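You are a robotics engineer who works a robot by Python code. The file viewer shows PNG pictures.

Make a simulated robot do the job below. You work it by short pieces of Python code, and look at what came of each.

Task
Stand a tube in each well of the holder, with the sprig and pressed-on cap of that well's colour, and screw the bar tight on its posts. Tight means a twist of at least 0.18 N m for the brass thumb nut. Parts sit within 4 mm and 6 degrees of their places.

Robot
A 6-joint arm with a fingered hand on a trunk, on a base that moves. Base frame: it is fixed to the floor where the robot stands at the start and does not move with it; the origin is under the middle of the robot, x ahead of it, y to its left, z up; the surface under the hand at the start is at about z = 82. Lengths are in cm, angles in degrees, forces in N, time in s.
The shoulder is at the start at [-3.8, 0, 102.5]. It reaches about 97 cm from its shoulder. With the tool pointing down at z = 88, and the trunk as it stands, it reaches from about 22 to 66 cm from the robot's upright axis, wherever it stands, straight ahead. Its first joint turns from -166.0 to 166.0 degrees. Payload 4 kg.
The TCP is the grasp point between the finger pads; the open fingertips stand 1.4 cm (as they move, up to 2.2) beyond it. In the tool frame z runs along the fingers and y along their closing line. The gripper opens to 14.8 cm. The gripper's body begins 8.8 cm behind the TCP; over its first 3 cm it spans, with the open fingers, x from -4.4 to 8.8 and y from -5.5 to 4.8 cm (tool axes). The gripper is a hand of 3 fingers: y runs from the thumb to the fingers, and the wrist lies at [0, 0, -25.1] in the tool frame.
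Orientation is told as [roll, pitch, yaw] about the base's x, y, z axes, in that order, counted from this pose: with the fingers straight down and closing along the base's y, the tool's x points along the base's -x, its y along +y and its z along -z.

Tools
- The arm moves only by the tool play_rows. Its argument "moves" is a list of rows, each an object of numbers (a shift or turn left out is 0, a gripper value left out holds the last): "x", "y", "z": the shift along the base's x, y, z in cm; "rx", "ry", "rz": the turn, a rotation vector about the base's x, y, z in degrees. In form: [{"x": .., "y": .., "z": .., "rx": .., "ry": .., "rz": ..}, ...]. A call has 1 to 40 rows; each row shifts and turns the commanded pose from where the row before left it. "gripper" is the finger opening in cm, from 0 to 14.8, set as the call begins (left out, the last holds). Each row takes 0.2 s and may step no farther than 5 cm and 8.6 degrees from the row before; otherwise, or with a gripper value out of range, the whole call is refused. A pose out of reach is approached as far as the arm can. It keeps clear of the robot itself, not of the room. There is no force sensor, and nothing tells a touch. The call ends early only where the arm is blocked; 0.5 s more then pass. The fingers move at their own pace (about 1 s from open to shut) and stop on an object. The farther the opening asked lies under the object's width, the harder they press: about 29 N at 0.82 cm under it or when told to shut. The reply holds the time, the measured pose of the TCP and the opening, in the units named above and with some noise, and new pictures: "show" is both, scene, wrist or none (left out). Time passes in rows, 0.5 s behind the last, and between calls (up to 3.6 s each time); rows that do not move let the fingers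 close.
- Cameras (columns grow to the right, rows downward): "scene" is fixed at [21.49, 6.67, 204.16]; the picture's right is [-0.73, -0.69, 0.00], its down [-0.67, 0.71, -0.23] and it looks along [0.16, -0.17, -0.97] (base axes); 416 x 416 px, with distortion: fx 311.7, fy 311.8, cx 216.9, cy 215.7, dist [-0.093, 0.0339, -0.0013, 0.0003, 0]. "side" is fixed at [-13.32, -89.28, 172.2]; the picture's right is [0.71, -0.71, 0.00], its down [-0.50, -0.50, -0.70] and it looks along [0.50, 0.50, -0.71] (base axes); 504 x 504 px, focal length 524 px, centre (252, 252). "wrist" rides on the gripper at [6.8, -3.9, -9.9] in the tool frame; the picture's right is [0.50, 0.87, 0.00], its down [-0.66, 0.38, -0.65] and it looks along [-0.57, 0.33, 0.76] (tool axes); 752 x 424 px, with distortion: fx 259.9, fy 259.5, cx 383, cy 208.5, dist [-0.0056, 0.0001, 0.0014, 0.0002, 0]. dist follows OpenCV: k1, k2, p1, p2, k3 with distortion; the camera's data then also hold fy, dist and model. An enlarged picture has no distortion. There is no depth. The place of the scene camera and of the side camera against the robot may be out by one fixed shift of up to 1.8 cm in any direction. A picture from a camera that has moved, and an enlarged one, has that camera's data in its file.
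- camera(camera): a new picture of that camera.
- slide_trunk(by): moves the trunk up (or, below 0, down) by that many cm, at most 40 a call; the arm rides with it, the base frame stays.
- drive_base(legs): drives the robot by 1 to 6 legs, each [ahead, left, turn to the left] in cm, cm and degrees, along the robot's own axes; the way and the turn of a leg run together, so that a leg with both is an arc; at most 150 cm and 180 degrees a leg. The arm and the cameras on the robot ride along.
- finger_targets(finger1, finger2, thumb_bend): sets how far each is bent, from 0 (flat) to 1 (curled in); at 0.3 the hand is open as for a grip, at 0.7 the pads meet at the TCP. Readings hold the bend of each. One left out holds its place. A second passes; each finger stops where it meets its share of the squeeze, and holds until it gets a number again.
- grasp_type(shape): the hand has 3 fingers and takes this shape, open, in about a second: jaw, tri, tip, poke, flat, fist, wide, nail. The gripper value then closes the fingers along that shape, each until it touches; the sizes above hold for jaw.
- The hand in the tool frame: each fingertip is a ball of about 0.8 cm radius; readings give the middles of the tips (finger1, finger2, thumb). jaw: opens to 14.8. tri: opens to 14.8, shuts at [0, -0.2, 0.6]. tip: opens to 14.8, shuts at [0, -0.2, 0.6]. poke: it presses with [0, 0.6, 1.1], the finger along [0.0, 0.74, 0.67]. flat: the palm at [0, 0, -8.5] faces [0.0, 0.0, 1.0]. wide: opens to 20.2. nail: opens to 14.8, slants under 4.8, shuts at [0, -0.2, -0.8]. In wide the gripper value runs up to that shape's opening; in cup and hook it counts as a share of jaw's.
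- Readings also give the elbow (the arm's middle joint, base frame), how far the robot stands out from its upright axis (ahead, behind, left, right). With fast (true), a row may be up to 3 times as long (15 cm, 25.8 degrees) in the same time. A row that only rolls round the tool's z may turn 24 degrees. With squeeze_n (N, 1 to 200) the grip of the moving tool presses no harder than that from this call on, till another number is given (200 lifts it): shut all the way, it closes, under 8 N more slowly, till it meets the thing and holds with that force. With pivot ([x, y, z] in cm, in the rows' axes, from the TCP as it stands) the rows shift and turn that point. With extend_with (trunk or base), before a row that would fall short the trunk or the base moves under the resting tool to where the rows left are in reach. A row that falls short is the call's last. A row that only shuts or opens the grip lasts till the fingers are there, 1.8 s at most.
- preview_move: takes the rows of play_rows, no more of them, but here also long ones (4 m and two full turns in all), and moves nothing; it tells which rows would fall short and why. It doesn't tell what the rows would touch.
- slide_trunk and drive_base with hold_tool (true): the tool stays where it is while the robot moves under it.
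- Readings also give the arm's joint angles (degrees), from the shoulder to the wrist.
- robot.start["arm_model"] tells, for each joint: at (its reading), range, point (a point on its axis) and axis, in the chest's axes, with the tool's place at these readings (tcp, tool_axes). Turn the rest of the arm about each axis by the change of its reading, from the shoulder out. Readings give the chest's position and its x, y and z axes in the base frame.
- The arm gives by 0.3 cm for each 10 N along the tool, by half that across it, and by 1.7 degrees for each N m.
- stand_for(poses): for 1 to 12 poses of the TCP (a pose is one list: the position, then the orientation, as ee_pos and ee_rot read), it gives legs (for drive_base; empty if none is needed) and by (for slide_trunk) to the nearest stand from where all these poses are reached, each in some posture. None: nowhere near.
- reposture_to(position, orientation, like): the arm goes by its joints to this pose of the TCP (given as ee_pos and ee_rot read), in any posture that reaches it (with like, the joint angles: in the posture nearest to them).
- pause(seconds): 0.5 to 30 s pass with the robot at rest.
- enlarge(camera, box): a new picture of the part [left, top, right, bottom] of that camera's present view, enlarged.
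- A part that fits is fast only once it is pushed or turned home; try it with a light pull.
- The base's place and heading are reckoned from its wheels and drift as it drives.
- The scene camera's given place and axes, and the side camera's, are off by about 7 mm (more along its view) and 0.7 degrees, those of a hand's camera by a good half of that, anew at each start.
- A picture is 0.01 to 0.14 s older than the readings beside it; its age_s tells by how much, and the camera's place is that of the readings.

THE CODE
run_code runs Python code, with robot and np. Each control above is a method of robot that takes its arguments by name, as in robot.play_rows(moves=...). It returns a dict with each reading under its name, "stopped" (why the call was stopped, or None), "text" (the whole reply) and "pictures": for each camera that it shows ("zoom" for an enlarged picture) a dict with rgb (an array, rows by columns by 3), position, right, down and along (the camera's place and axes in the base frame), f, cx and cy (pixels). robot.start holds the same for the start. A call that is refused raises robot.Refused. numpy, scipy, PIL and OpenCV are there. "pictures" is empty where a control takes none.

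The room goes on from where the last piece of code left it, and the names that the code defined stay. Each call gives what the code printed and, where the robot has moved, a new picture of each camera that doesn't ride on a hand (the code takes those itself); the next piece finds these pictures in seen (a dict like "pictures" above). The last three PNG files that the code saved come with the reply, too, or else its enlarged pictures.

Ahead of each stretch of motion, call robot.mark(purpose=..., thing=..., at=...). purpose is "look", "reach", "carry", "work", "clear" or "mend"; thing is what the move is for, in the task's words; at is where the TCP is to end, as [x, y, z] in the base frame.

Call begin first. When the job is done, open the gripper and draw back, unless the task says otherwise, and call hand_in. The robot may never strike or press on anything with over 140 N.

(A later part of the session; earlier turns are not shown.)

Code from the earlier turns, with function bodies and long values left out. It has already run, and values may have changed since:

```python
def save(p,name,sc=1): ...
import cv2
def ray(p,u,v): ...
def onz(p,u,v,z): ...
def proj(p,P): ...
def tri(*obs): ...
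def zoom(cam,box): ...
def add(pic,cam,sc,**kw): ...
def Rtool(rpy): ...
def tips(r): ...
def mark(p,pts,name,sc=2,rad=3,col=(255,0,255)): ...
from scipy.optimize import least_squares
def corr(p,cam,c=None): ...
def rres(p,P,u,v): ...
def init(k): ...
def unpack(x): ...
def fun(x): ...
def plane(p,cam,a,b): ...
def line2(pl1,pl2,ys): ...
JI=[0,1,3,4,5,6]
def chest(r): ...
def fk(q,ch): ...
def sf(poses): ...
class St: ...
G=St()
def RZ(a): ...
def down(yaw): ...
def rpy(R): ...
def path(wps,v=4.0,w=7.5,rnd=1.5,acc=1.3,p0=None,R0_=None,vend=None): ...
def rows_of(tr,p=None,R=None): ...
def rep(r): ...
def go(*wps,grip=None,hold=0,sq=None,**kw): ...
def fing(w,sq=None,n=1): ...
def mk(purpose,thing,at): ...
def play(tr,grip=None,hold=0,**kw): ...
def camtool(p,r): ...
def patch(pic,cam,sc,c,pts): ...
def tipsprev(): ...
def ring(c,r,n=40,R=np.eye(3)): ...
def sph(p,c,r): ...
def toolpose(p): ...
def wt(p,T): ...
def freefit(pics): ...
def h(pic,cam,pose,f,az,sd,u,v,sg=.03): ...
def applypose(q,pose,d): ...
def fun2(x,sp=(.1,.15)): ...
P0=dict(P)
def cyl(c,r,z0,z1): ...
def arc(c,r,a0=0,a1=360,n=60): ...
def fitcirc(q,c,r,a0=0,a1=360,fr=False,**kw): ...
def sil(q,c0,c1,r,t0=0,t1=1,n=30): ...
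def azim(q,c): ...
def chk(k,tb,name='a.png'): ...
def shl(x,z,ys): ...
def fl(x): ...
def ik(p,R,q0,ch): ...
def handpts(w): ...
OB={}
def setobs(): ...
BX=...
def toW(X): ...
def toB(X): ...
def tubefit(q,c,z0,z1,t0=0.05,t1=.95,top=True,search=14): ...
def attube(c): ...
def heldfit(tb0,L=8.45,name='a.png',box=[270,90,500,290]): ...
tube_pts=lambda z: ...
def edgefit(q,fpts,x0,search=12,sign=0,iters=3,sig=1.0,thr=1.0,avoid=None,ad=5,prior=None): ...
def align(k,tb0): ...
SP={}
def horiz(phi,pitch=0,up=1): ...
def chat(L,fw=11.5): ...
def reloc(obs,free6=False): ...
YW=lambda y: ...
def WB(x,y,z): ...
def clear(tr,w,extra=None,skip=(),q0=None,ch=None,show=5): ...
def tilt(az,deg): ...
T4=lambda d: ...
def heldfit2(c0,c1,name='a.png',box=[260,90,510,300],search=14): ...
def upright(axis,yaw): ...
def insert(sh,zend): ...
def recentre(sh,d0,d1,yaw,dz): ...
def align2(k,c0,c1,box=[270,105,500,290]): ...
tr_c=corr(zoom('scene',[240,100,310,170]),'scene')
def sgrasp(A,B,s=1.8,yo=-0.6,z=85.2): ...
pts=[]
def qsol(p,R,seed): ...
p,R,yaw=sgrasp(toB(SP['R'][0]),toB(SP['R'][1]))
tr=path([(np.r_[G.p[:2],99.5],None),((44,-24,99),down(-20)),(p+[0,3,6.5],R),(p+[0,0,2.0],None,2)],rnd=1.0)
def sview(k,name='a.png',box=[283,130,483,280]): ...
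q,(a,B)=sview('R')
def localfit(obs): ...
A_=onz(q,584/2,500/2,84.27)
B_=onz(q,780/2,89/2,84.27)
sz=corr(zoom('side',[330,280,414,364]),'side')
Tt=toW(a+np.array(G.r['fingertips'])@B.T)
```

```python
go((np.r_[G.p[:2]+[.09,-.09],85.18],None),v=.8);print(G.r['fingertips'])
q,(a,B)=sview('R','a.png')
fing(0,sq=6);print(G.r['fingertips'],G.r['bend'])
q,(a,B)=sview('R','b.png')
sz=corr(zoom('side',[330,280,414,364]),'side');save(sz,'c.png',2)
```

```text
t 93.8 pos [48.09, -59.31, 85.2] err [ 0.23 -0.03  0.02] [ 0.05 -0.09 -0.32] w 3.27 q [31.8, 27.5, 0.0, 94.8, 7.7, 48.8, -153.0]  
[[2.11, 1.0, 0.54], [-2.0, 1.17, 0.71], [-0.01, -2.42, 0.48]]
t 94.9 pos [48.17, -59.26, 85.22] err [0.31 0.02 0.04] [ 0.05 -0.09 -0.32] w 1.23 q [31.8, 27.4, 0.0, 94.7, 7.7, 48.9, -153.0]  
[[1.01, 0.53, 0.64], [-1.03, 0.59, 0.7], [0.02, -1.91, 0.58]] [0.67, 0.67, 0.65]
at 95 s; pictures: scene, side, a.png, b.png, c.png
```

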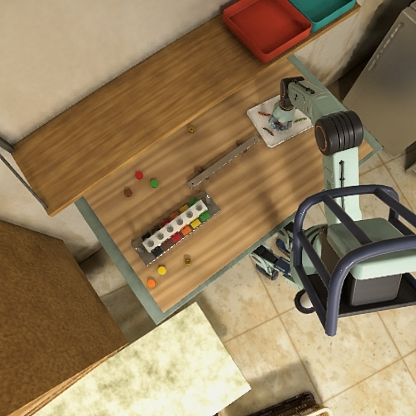

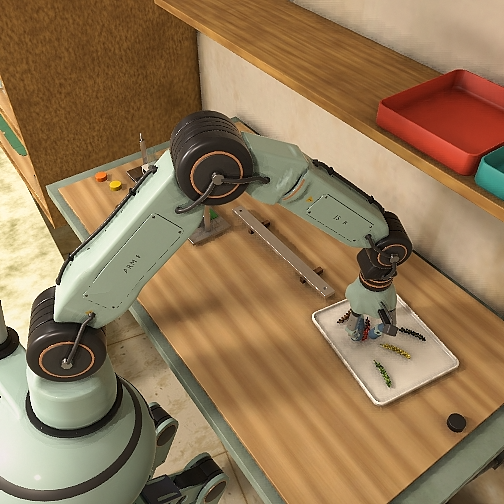

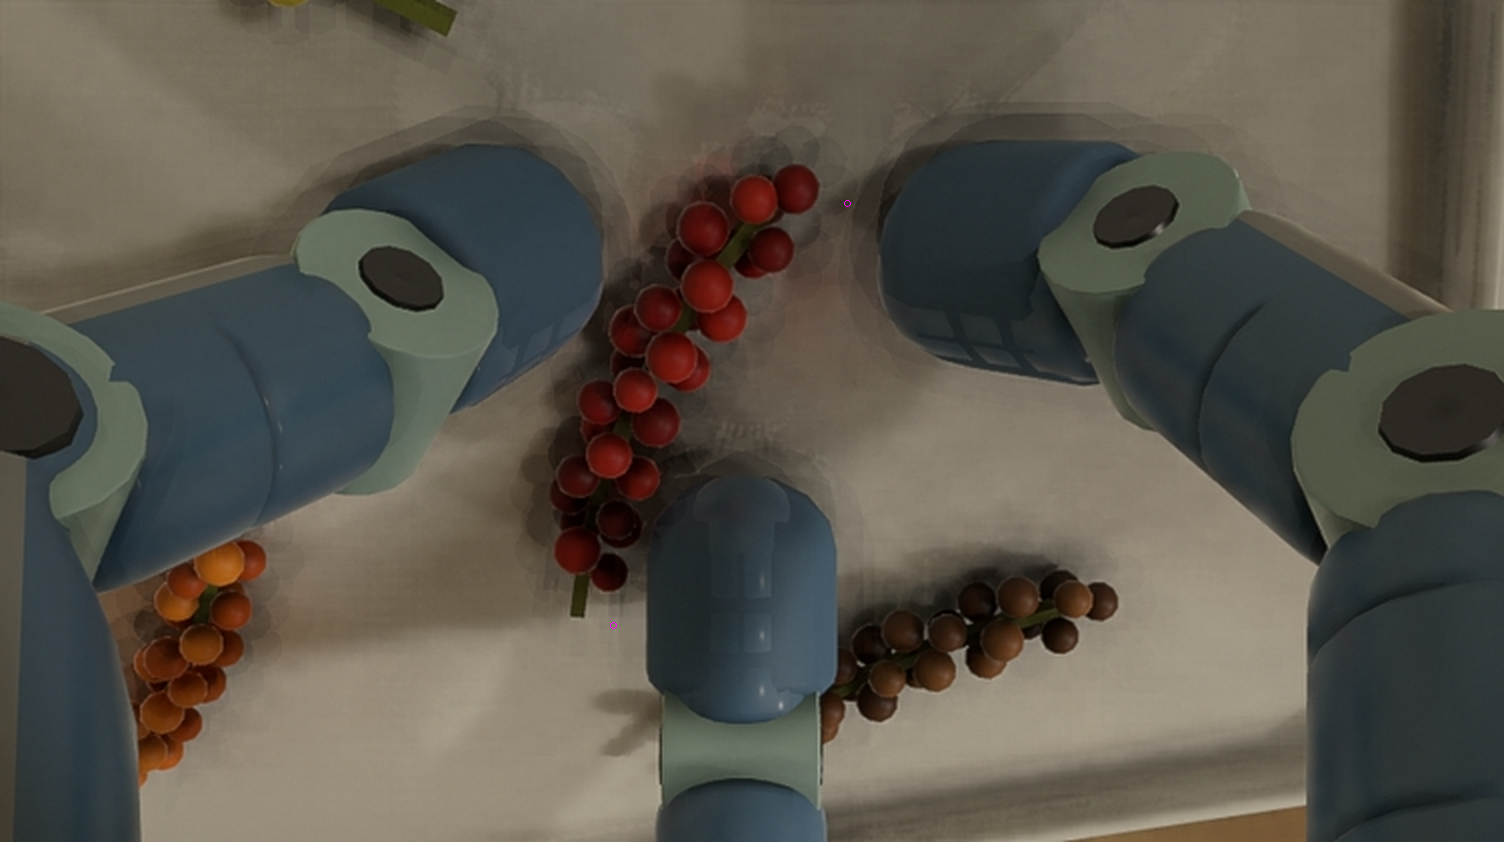

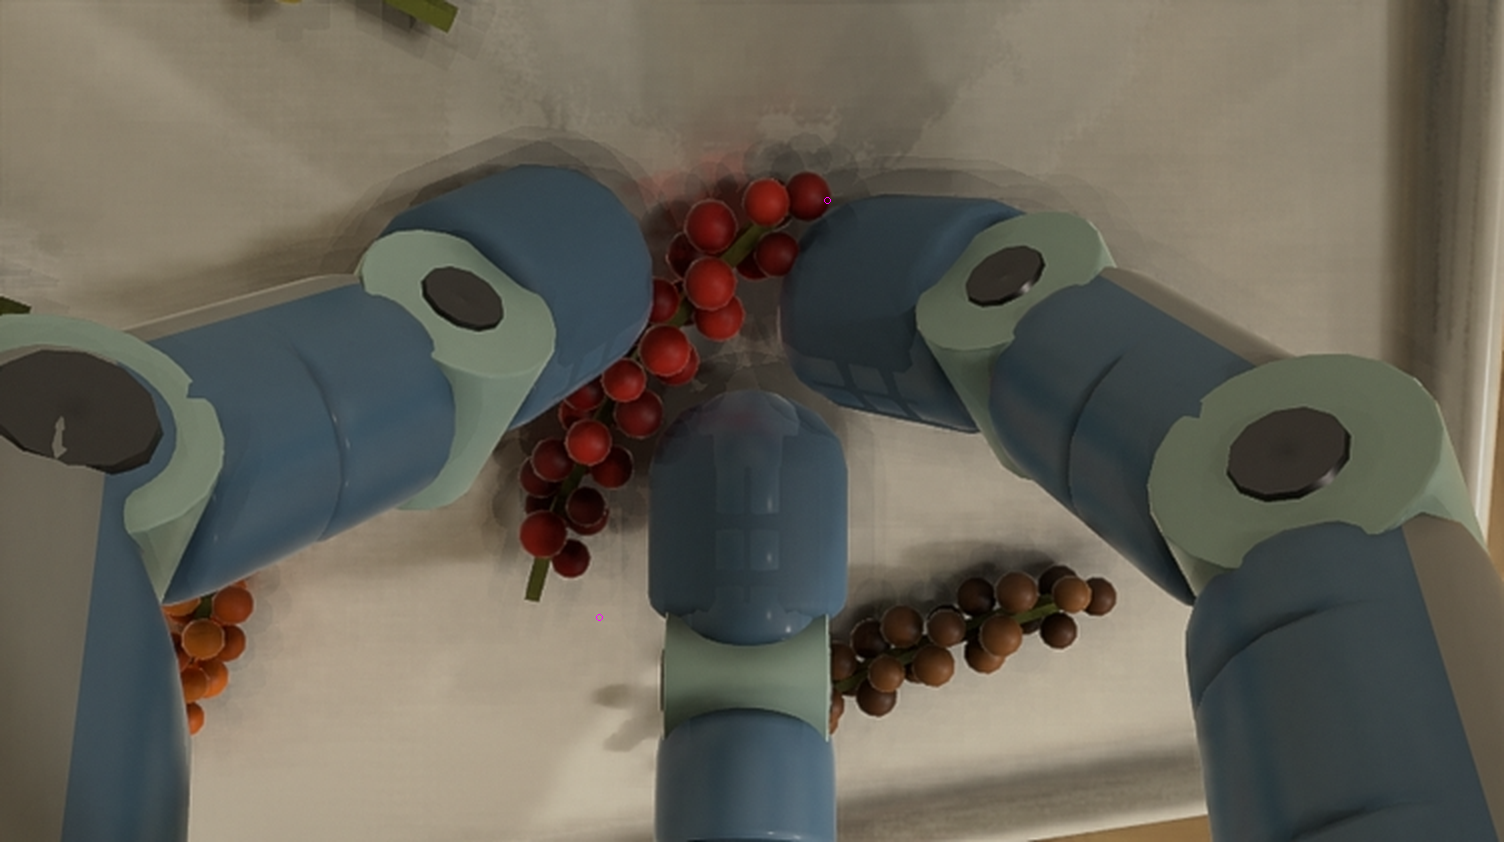

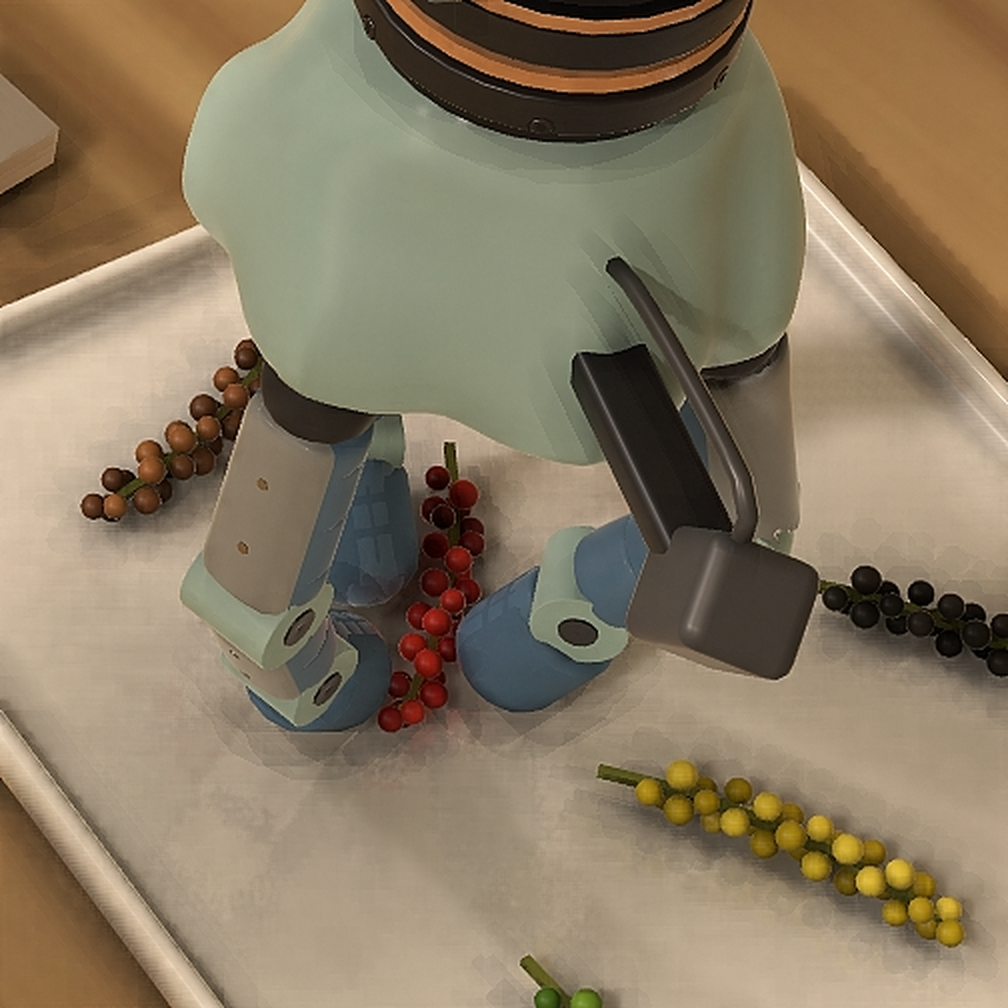

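```python
def intool(q,u,v,axis=2,val=.93):
    a,B=toolpose(q0_:=RAW[id(q)]);o,d=ray(q,u/2,v/2);o=B.T@(o-a);d=B.T@d;return o+d*(val-o[axis])/d[axis]
RAW={}
def wview(box=[283,130,483,280]):
    wz=zoom('wrist',box);q=corr(wz,'wrist');RAW[id(q)]=wz;KEEP.append(q);return q
KEEP=[]
q=wview();sA_=intool(q,532,600);sB_=intool(q,808,196);print(sA_,sB_,np.linalg.norm(sA_-sB_))
mk('carry','red sprig',(*toB(P0['wR'])[:2],96.3))
go((G.p+[0,0,1.2],None,.8),(G.p+[0,0,4],None,1.5),rnd=0);print(G.r['fingertips'])
q=wview();a,B=toolpose(RAW[id(q)]);mark(q,[a+B@sA_,a+B@sB_],'a.png')
sz=corr(zoom('side',[330,280,414,364]),'side');mark(sz,toW([a+B@sA_,a+B@sB_]),'b.png')
```

```text
[-4.27 -0.32  0.93] [ 1.85 -0.39  0.93] 6.118612858594171
t 96.4 pos [47.97, -59.55, 88.93] err [ 0.11 -0.27 -0.25] [ 0.05 -0.09 -0.32] w 0.01 q [32.4, 24.1, 0.0, 93.2, 7.2, 53.6, -152.8]  
[[0.57, 0.47, 0.71], [-0.68, 0.43, 0.73], [-0.01, -0.84, 0.69]]
at 96 s; pictures: scene, side, a.png, b.png
```

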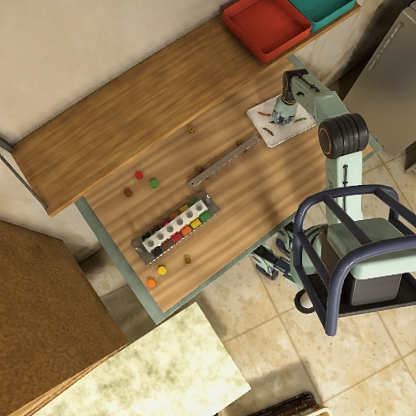

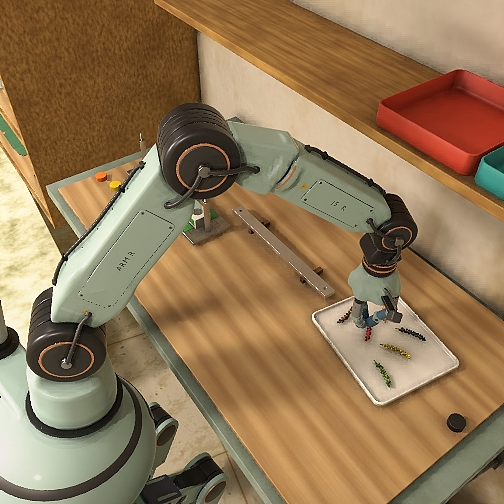

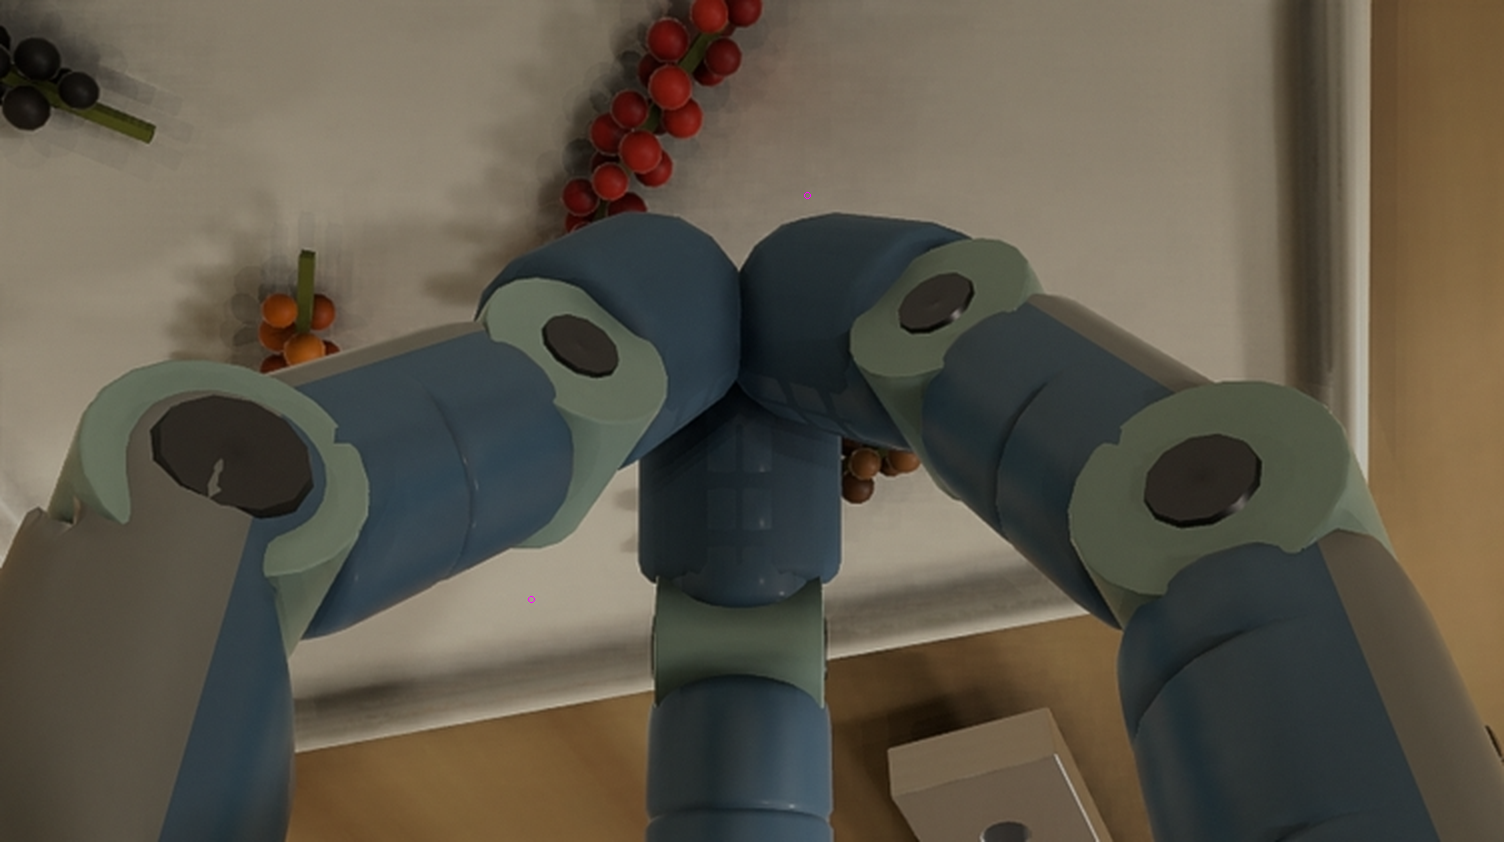

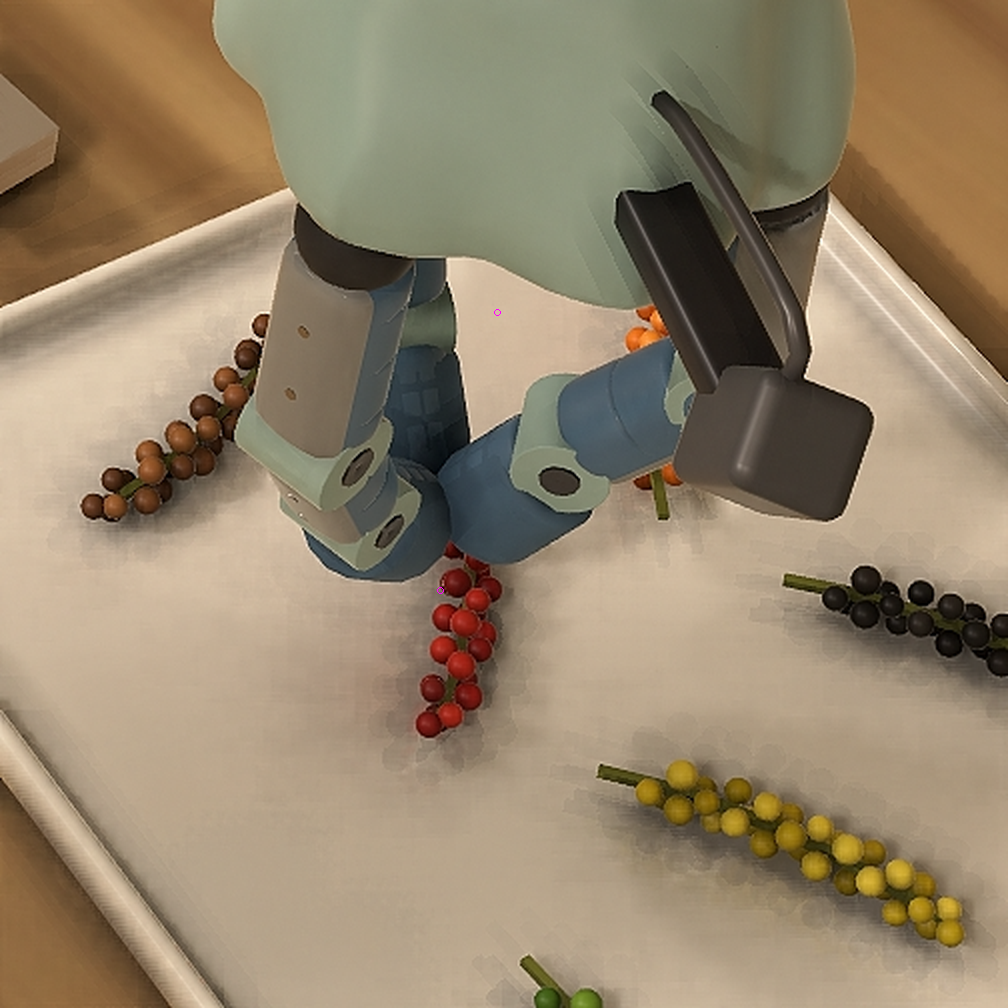

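```python
mk('mend','red sprig',(G.p[0],G.p[1],85))
r=robot.grasp_type(shape='nail');G.r=r;print(r['text'])
fing(2.6,n=3);print(G.r['text'])
q=wview();a,B=toolpose(RAW[id(q)]);mark(q,np.vstack([sph(q,a+B@t,.8) for t in G.r['fingertips']]),'a.png',rad=1)
sz=corr(zoom('side',[330,280,414,364]),'side');mark(sz,np.vstack([sph(sz,toW(a+B@t),.8) for t in G.r['fingertips']]),'b.png',rad=1)
```

```text
time_s: 97.3
ee_pos: [47.97, -59.53, 88.92]
ee_rot: [0.0, -0.1, 26.6]
gripper_width: 13.84
shape: nail
bend: [0.32, 0.31, 0.33]
fingertips: [[6.74, 3.95, 0.75], [-6.79, 4.0, 0.74], [-0.03, -7.84, 0.81]]
joint angles: [32.4, 24.1, 0.0, 93.2, 7.3, 53.7, -152.8]
elbow: [23.11, -42.0, 131.46]
trunk travel left (down, up): [-17.5, 14.2]
robot x, y, heading: [5.43, -31.54, -0.2]
stands out: [48.3, 31.3, 35.8, 36.7]
chest position: [-1.25, -31.95, 103.06]
chest axes: [[0.9823, 0.0011, -0.1875], [-0.0011, 1.0, 0.0], [0.1875, 0.0002, 0.9823]]
t 100.2 pos [47.97, -59.53, 88.92] err [ 0.11 -0.25 -0.26] [ 0.05 -0.09 -0.32] w 2.68 q [32.4, 24.1, 0.0, 93.2, 7.3, 53.7, -152.8]  
time_s: 100.2
ee_pos: [47.97, -59.53, 88.92]
ee_rot: [0.0, -0.1, 26.6]
gripper_width: 2.68
shape: nail
bend: [0.68, 0.68, 0.57]
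fingertips: [[1.79, 1.02, -0.78], [-1.88, 1.15, -0.79], [-0.03, -2.03, -0.85]]
joint angles: [32.4, 24.1, 0.0, 93.2, 7.3, 53.7, -152.8]
elbow: [23.11, -42.0, 131.46]
joints allow a turn about the tool's z of: [320.0, -20.0]
trunk travel left (down, up): [-17.5, 14.2]
robot x, y, heading: [5.43, -31.54, -0.2]
stands out: [48.3, 31.3, 35.8, 36.7]
chest position: [-1.25, -31.95, 103.06]
chest axes: [[0.9823, 0.0011, -0.1875], [-0.0011, 1.0, 0.0], [0.1875, 0.0002, 0.9823]]
at 100 s; pictures: scene, side, a.png, b.png
```

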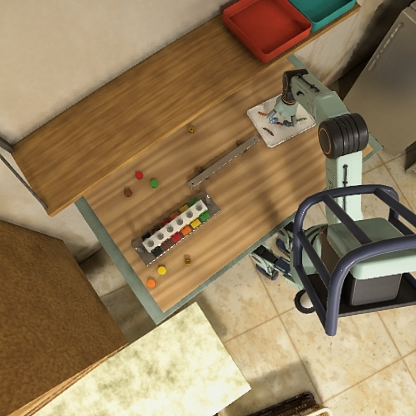

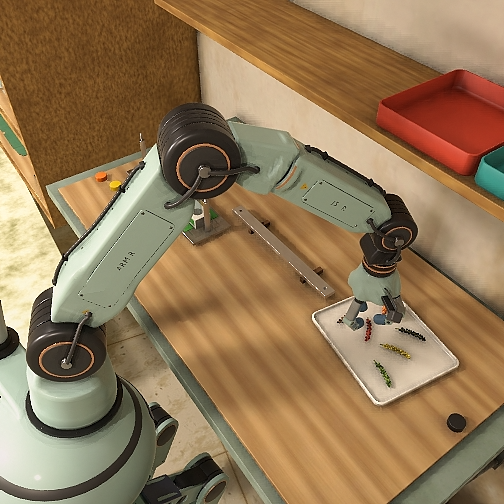

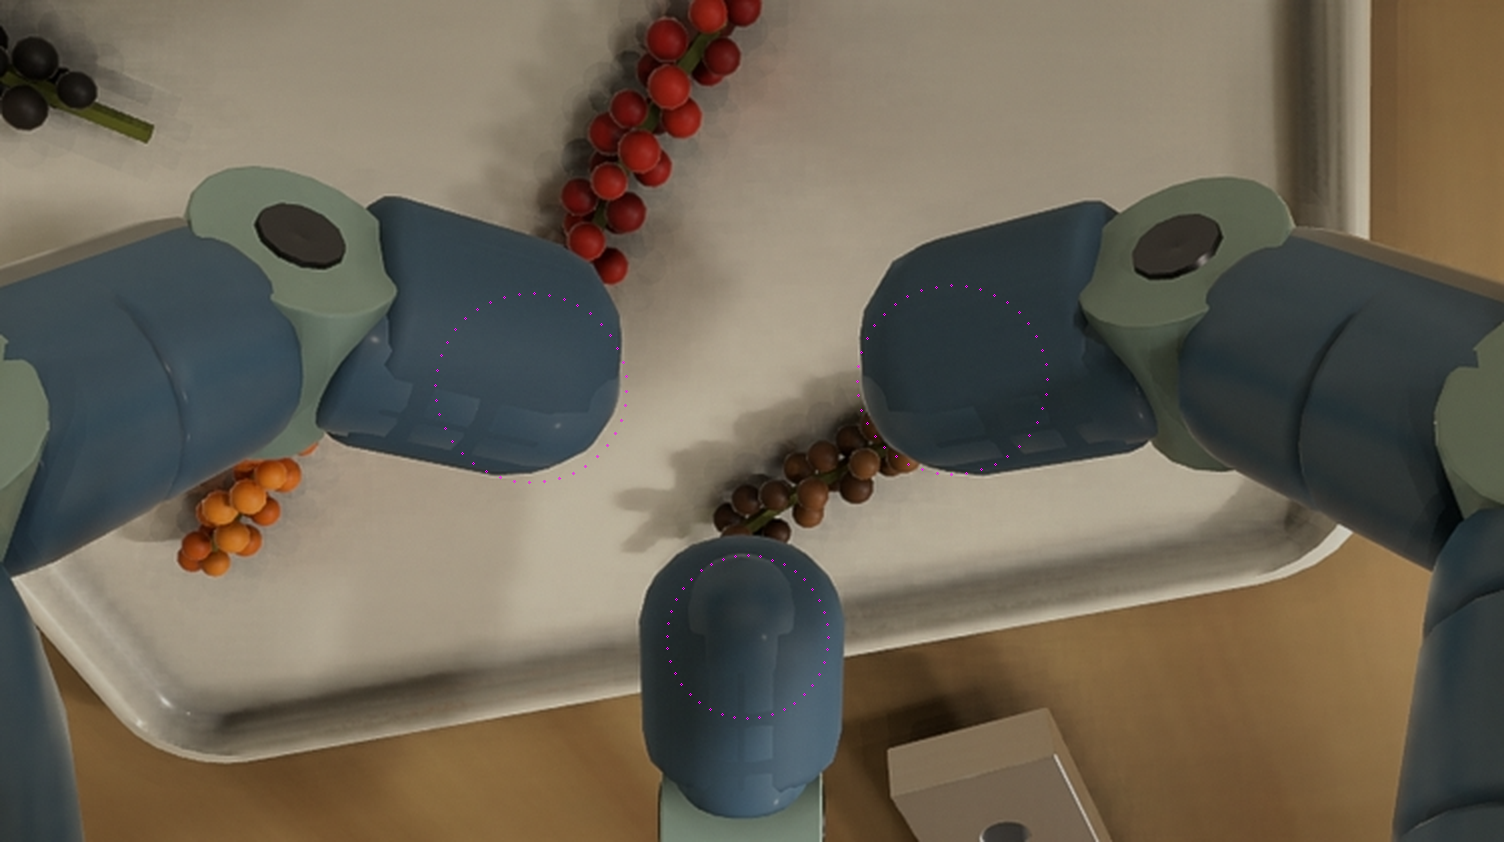

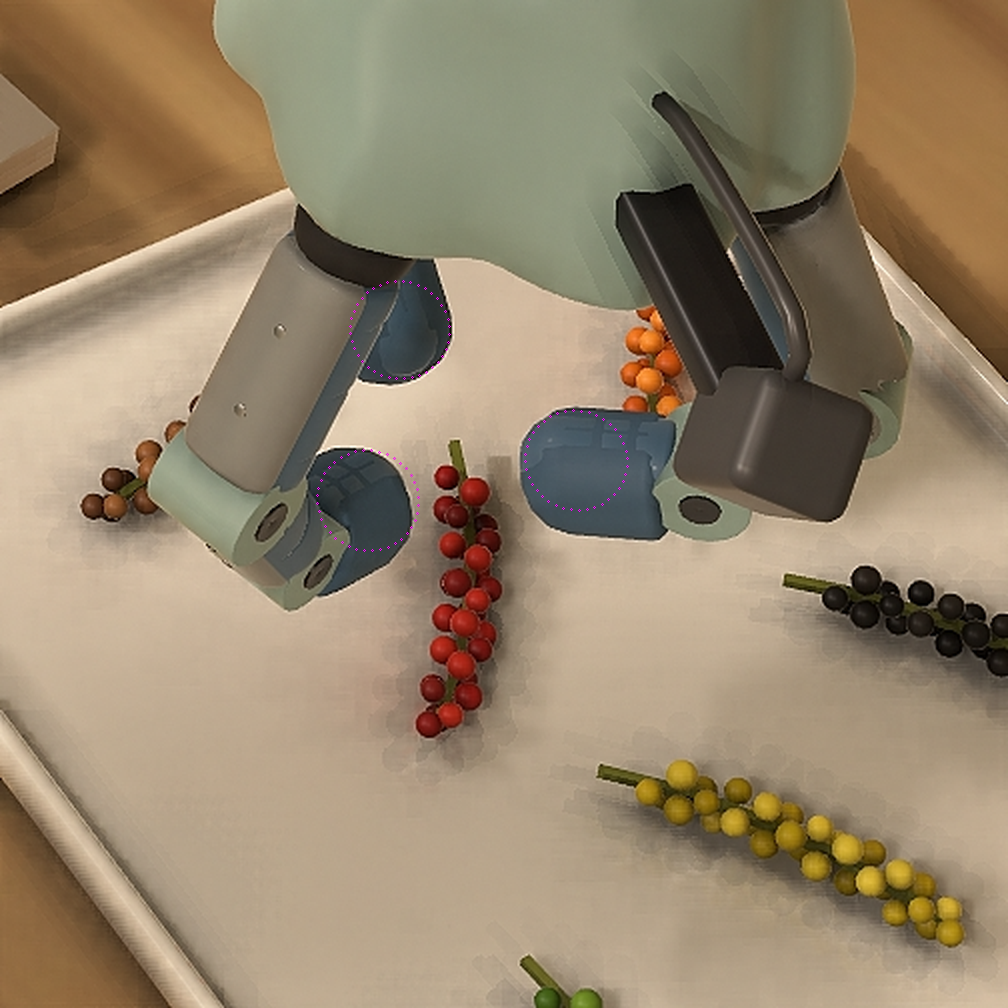

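```python
def szB(p):
    q_=dict(p);q_['position']=toB(p['position'])
    for k in('right','down','along'): q_[k]=G.Rw@p[k]
    return q_
sB_q=szB(sz)
for n,(u1,v1,u2,v2) in dict(thumb_k2=(300,235,696,510),f1_k2=(1178,246,318,572)).items():
    X,e=tri((q,u1/2,v1/2),(sB_q,u2/2,v2/2));T=B.T@(X-a);print(n,T,np.hypot(*T[:2]),e)
    for hw in(.88,):
        o,d=ray(q,u1/2,v1/2);o=B.T@(o-a);d=B.T@d;nn=np.array([1,0,0]) if n[0]=='t' else np.array([.5,-.866,0]);T=o+d*(hw-o@nn)/(d@nn);print('  by pin plane',T,np.sqrt(T[0]**2+T[1]**2-hw*hw))
for (u1,v1,u2,v2) in[(587,241,475,492),(670,88,464,622),(639,151,477,600),(744,8,428,723)]:
    print(tri((q,u1/2,v1/2),(sB_q,u2/2,v2/2)))
print(a)
sc=corr(zoom('scene',[250,85,320,155]),'scene');save(sc,'a.png',2)
```

```text
thumb_k2 [-0.32 -4.14  0.08] 4.156081640308366 [0.11, 0.11]
  by pin plane [ 0.88 -4.23 -1.43] 4.231675895173934
f1_k2 [ 3.95  1.49 -1.31] 4.219716042992308 [0.06, 0.06]
  by pin plane [ 4.07  1.33 -1.49] 4.190880897620732
(array([ 49.79, -59.52,  85.67]), [0.61, 0.61])
(array([ 47.65, -60.82,  85.77]), [0.36, 0.36])
(array([ 48.47, -60.42,  85.41]), [0.21, 0.21])
(array([ 46.9 , -60.77,  84.02]), [0.09, 0.09])
[ 47.83 -59.39  89.04]
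at 100 s; pictures: a.png
```

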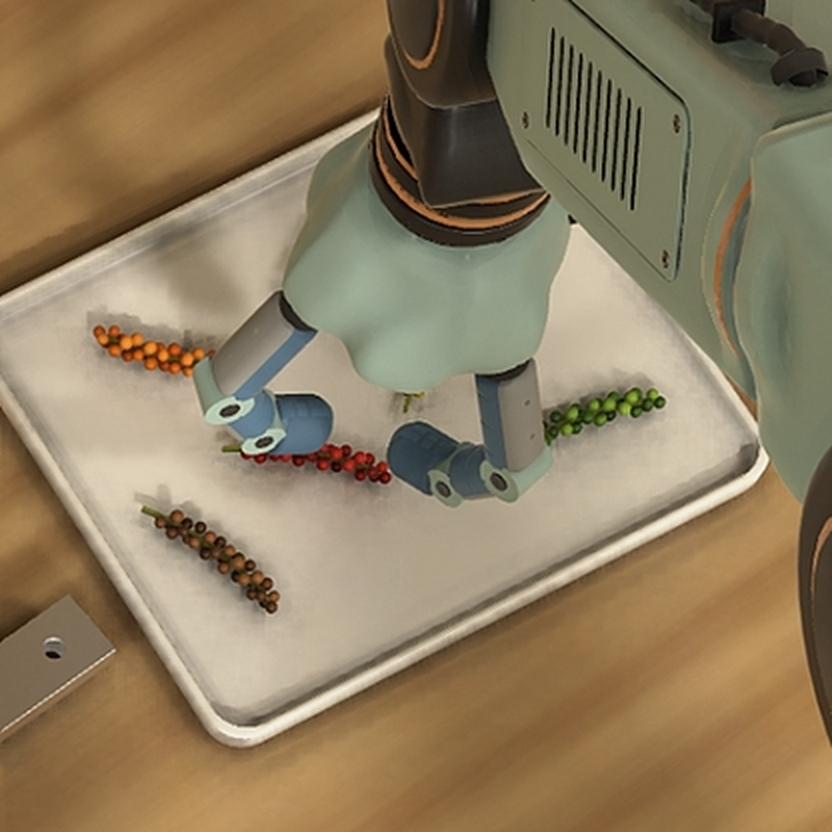

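```python
A_,e1=tri((sz,455/2,441/2),(sc,223/2,449/2));B_,e2=tri((sz,428/2,723/2),(sc,386/2,476/2));print(A_,B_,e1,e2,np.linalg.norm(A_-B_))
SP['R']=(A_,B_,None);P0['sR']=A_;P0['stR']=B_
TOFF=np.array([.09,-.09,0])
p,R,yaw=sgrasp(toB(A_)+TOFF,toB(B_)+TOFF,s=1.9,yo=-.62,z=84.15);print(p,yaw)
def gray(q): return cv2.cvtColor(q['rgb'],cv2.COLOR_RGB2GRAY).astype(np.float32)
def fshift(q0,q1,pins=((300,235),(1178,246),(742,815)),h=26):
    out=[];g0,g1=gray(q0),gray(q1)
    for u,v in pins:
        u//=2;v=min(v//2,g0.shape[0]-h-16);T=g0[v-h:v+h,u-h:u+h];S=g1[v-h-15:v+h+15,u-h-15:u+h+15];m=cv2.matchTemplate(S,T,cv2.TM_CCOEFF_NORMED);j=np.unravel_index(m.argmax(),m.shape);out.append((int(j[1]-15),int(j[0]-15),round(float(m.max()),2)))
    return out
qref=q
go((p+[0,0,1.6],R,1.5),(p,None,.6),rnd=.3);print(G.r['fingertips'])
q=wview();print(fshift(qref,q),toolpose(RAW[id(q)])[0]);save(q,'a.png',2)
```

```text
[ 52.13 -58.26  84.33] [ 46.98 -61.49  84.35] [0.06, 0.06] [0.01, 0.01] 6.080241502944763
[ 48.3  -59.61  84.15] 26.467838351148828
t 101.8 pos [48.41, -59.52, 84.02] err [ 0.11  0.09 -0.13] [ 0.04 -0.09  0.13] w 2.68 q [31.7, 29.0, 0.0, 93.8, 7.7, 48.2, -153.0]  
[[1.79, 1.02, -0.78], [-1.88, 1.15, -0.79], [-0.03, -2.03, -0.85]]
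[(0, 0, 0.95), (0, 0, 0.95), (0, 0, 1.0)] [ 48.52 -59.64  84.11]
at 102 s; pictures: scene, side, a.png
```

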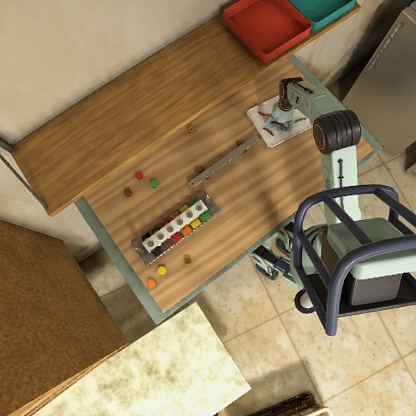

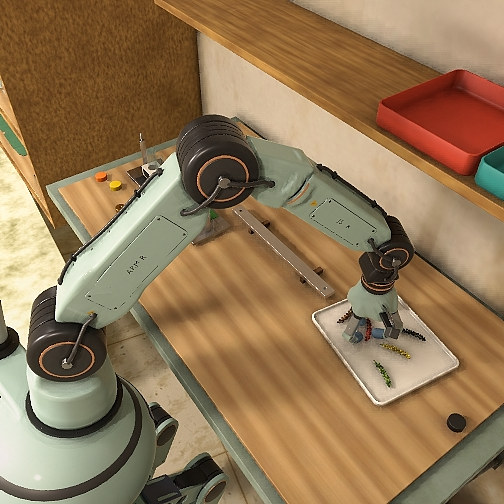

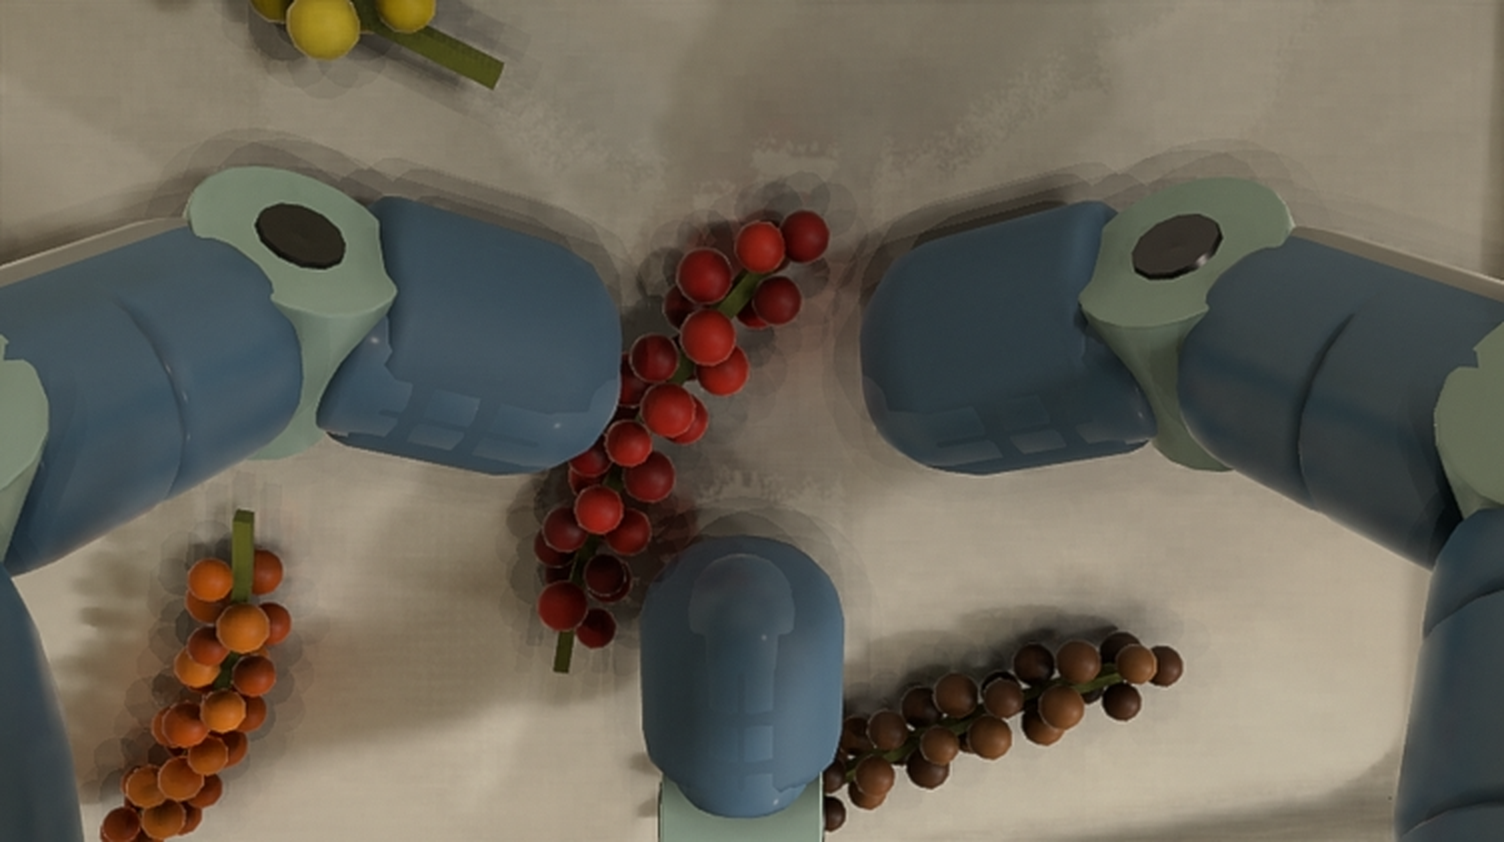

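```python
qa=q
for i in range(4):
    go((G.p+[0,0,-.2],None),v=.4);q=wview()
    fs=fshift(qref,q);ss=fshift(qa,q,pins=((1100,680),(230,620),(720,330)));qa=q
    print(round(G.p[2],2),G.r['fingertips'],fs,ss,toolpose(RAW[id(q)])[0])
    if max(abs(x[0])+abs(x[1]) for x in fs)>=2 or ss[0][1]<3: break
save(q,'a.png',2)
```

```text
t 102.2 pos [48.43, -59.57, 83.98] err [0.13 0.04 0.03] [ 0.04 -0.09  0.13] w 2.68 q [31.8, 29.2, 0.0, 94.0, 7.8, 47.9, -153.1]  
83.95 [[1.79, 1.02, -0.78], [-1.88, 1.15, -0.79], [-0.03, -2.03, -0.85]] [(0, 0, 0.95), (0, 0, 0.93), (0, 0, 1.0)] [(0, 11, 0.99), (-2, 11, 0.95), (-1, 12, 0.94)] [ 48.37 -59.78  83.95]
t 102.7 pos [48.38, -59.64, 83.75] err [ 0.08 -0.03  0.  ] [ 0.04 -0.09  0.13] w 2.68 q [31.8, 29.3, 0.0, 94.0, 7.8, 47.7, -153.1]  
83.75 [[1.79, 1.02, -0.78], [-1.88, 1.15, -0.79], [-0.03, -2.03, -0.85]] [(0, 0, 0.95), (0, 0, 0.91), (0, 0, 1.0)] [(1, 7, 0.98), (-3, 7, 0.97), (-1, 7, 0.94)] [ 48.38 -59.79  83.73]
t 103.1 pos [48.38, -59.7, 83.6] err [ 0.08 -0.09  0.05] [ 0.04 -0.09  0.13] w 2.68 q [31.7, 29.4, 0.0, 94.1, 7.8, 47.5, -153.1]  
83.55 [[1.79, 1.02, -0.78], [-1.76, 1.12, -0.76], [-0.03, -2.03, -0.85]] [(0, 0, 0.95), (0, 0, 0.89), (0, 0, 1.0)] [(1, 4, 0.99), (-2, 4, 0.98), (0, 4, 0.96)] [ 48.37 -59.79  83.54]
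t 103.6 pos [48.39, -59.69, 83.55] err [ 0.09 -0.08  0.2 ] [ 0.04 -0.09  0.13] w 2.65 q [31.7, 29.5, 0.0, 94.1, 7.8, 47.4, -153.2]  
83.35 [[1.79, 1.02, -0.78], [-1.82, 0.93, -0.88], [-0.03, -2.03, -0.85]] [(2, 2, 0.94), (0, 2, 0.87), (0, 1, 0.99)] [(1, 1, 0.99), (-1, 1, 0.99), (0, 1, 0.99)] [ 48.39 -59.78  83.49]
at 104 s; pictures: scene, side, a.png
```

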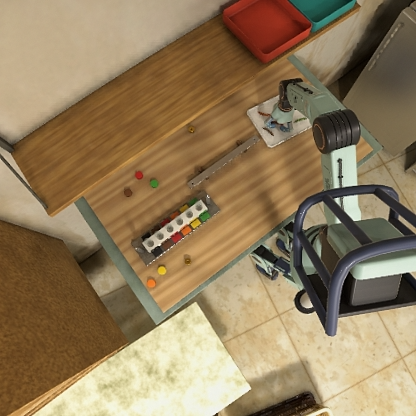

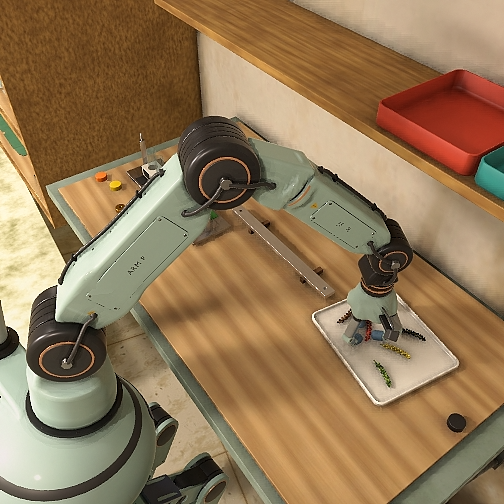

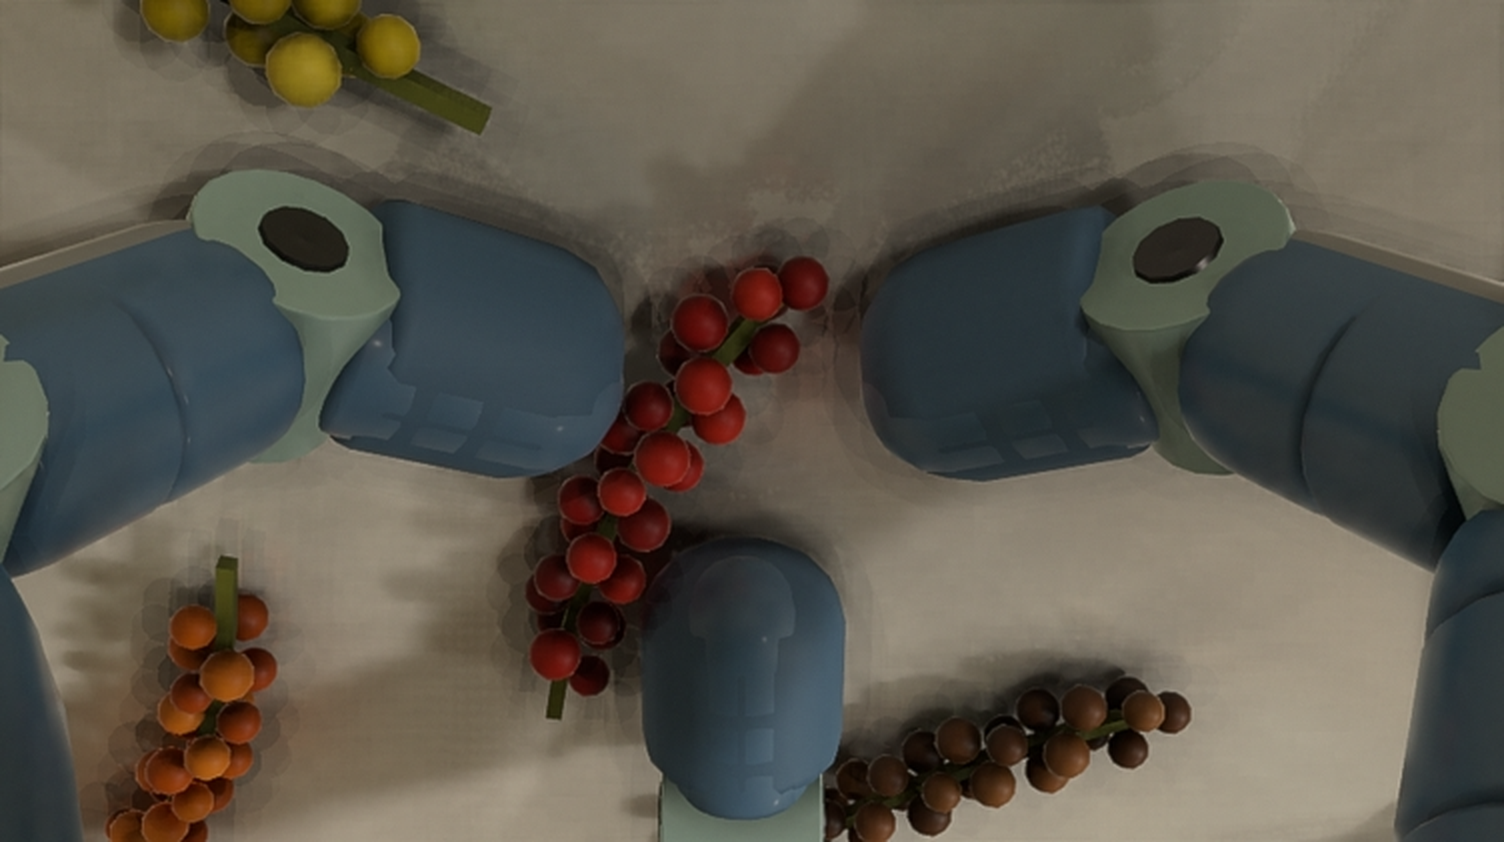

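```python
fing(0,sq=5);print(G.r['fingertips'],G.r['bend'])
q=wview();save(q,'a.png',2)
mk('carry','red sprig',(*toB(P0['wR'])[:2],96.3))
play([(G.p+[0,0,.8*i],G.R) for i in range(1,5)]);print(G.r['fingertips'])
q=wview();save(q,'b.png',2)
sz=corr(zoom('side',[330,280,414,364]),'side');save(sz,'c.png',2)
```

```text
t 104.3 pos [48.33, -59.62, 83.4] err [ 0.03 -0.01  0.05] [ 0.04 -0.09  0.13] w 1.87 q [31.7, 29.5, 0.0, 94.1, 7.8, 47.4, -153.1]  
[[1.31, 0.72, -0.87], [-1.33, 0.82, -0.97], [0.01, -1.78, -0.87]] [0.71, 0.71, 0.58]
t 105.6 pos [48.63, -59.69, 86.67] err [ 0.33 -0.08  0.12] [ 0.04 -0.09  0.13] w 1.49 q [32.0, 27.0, 0.0, 92.8, 7.4, 51.2, -152.8]  
[[1.03, 0.73, -1.02], [-1.08, 0.74, -1.02], [0.06, -1.6, -0.86]]
at 106 s; pictures: scene, side, a.png, b.png, c.png
```

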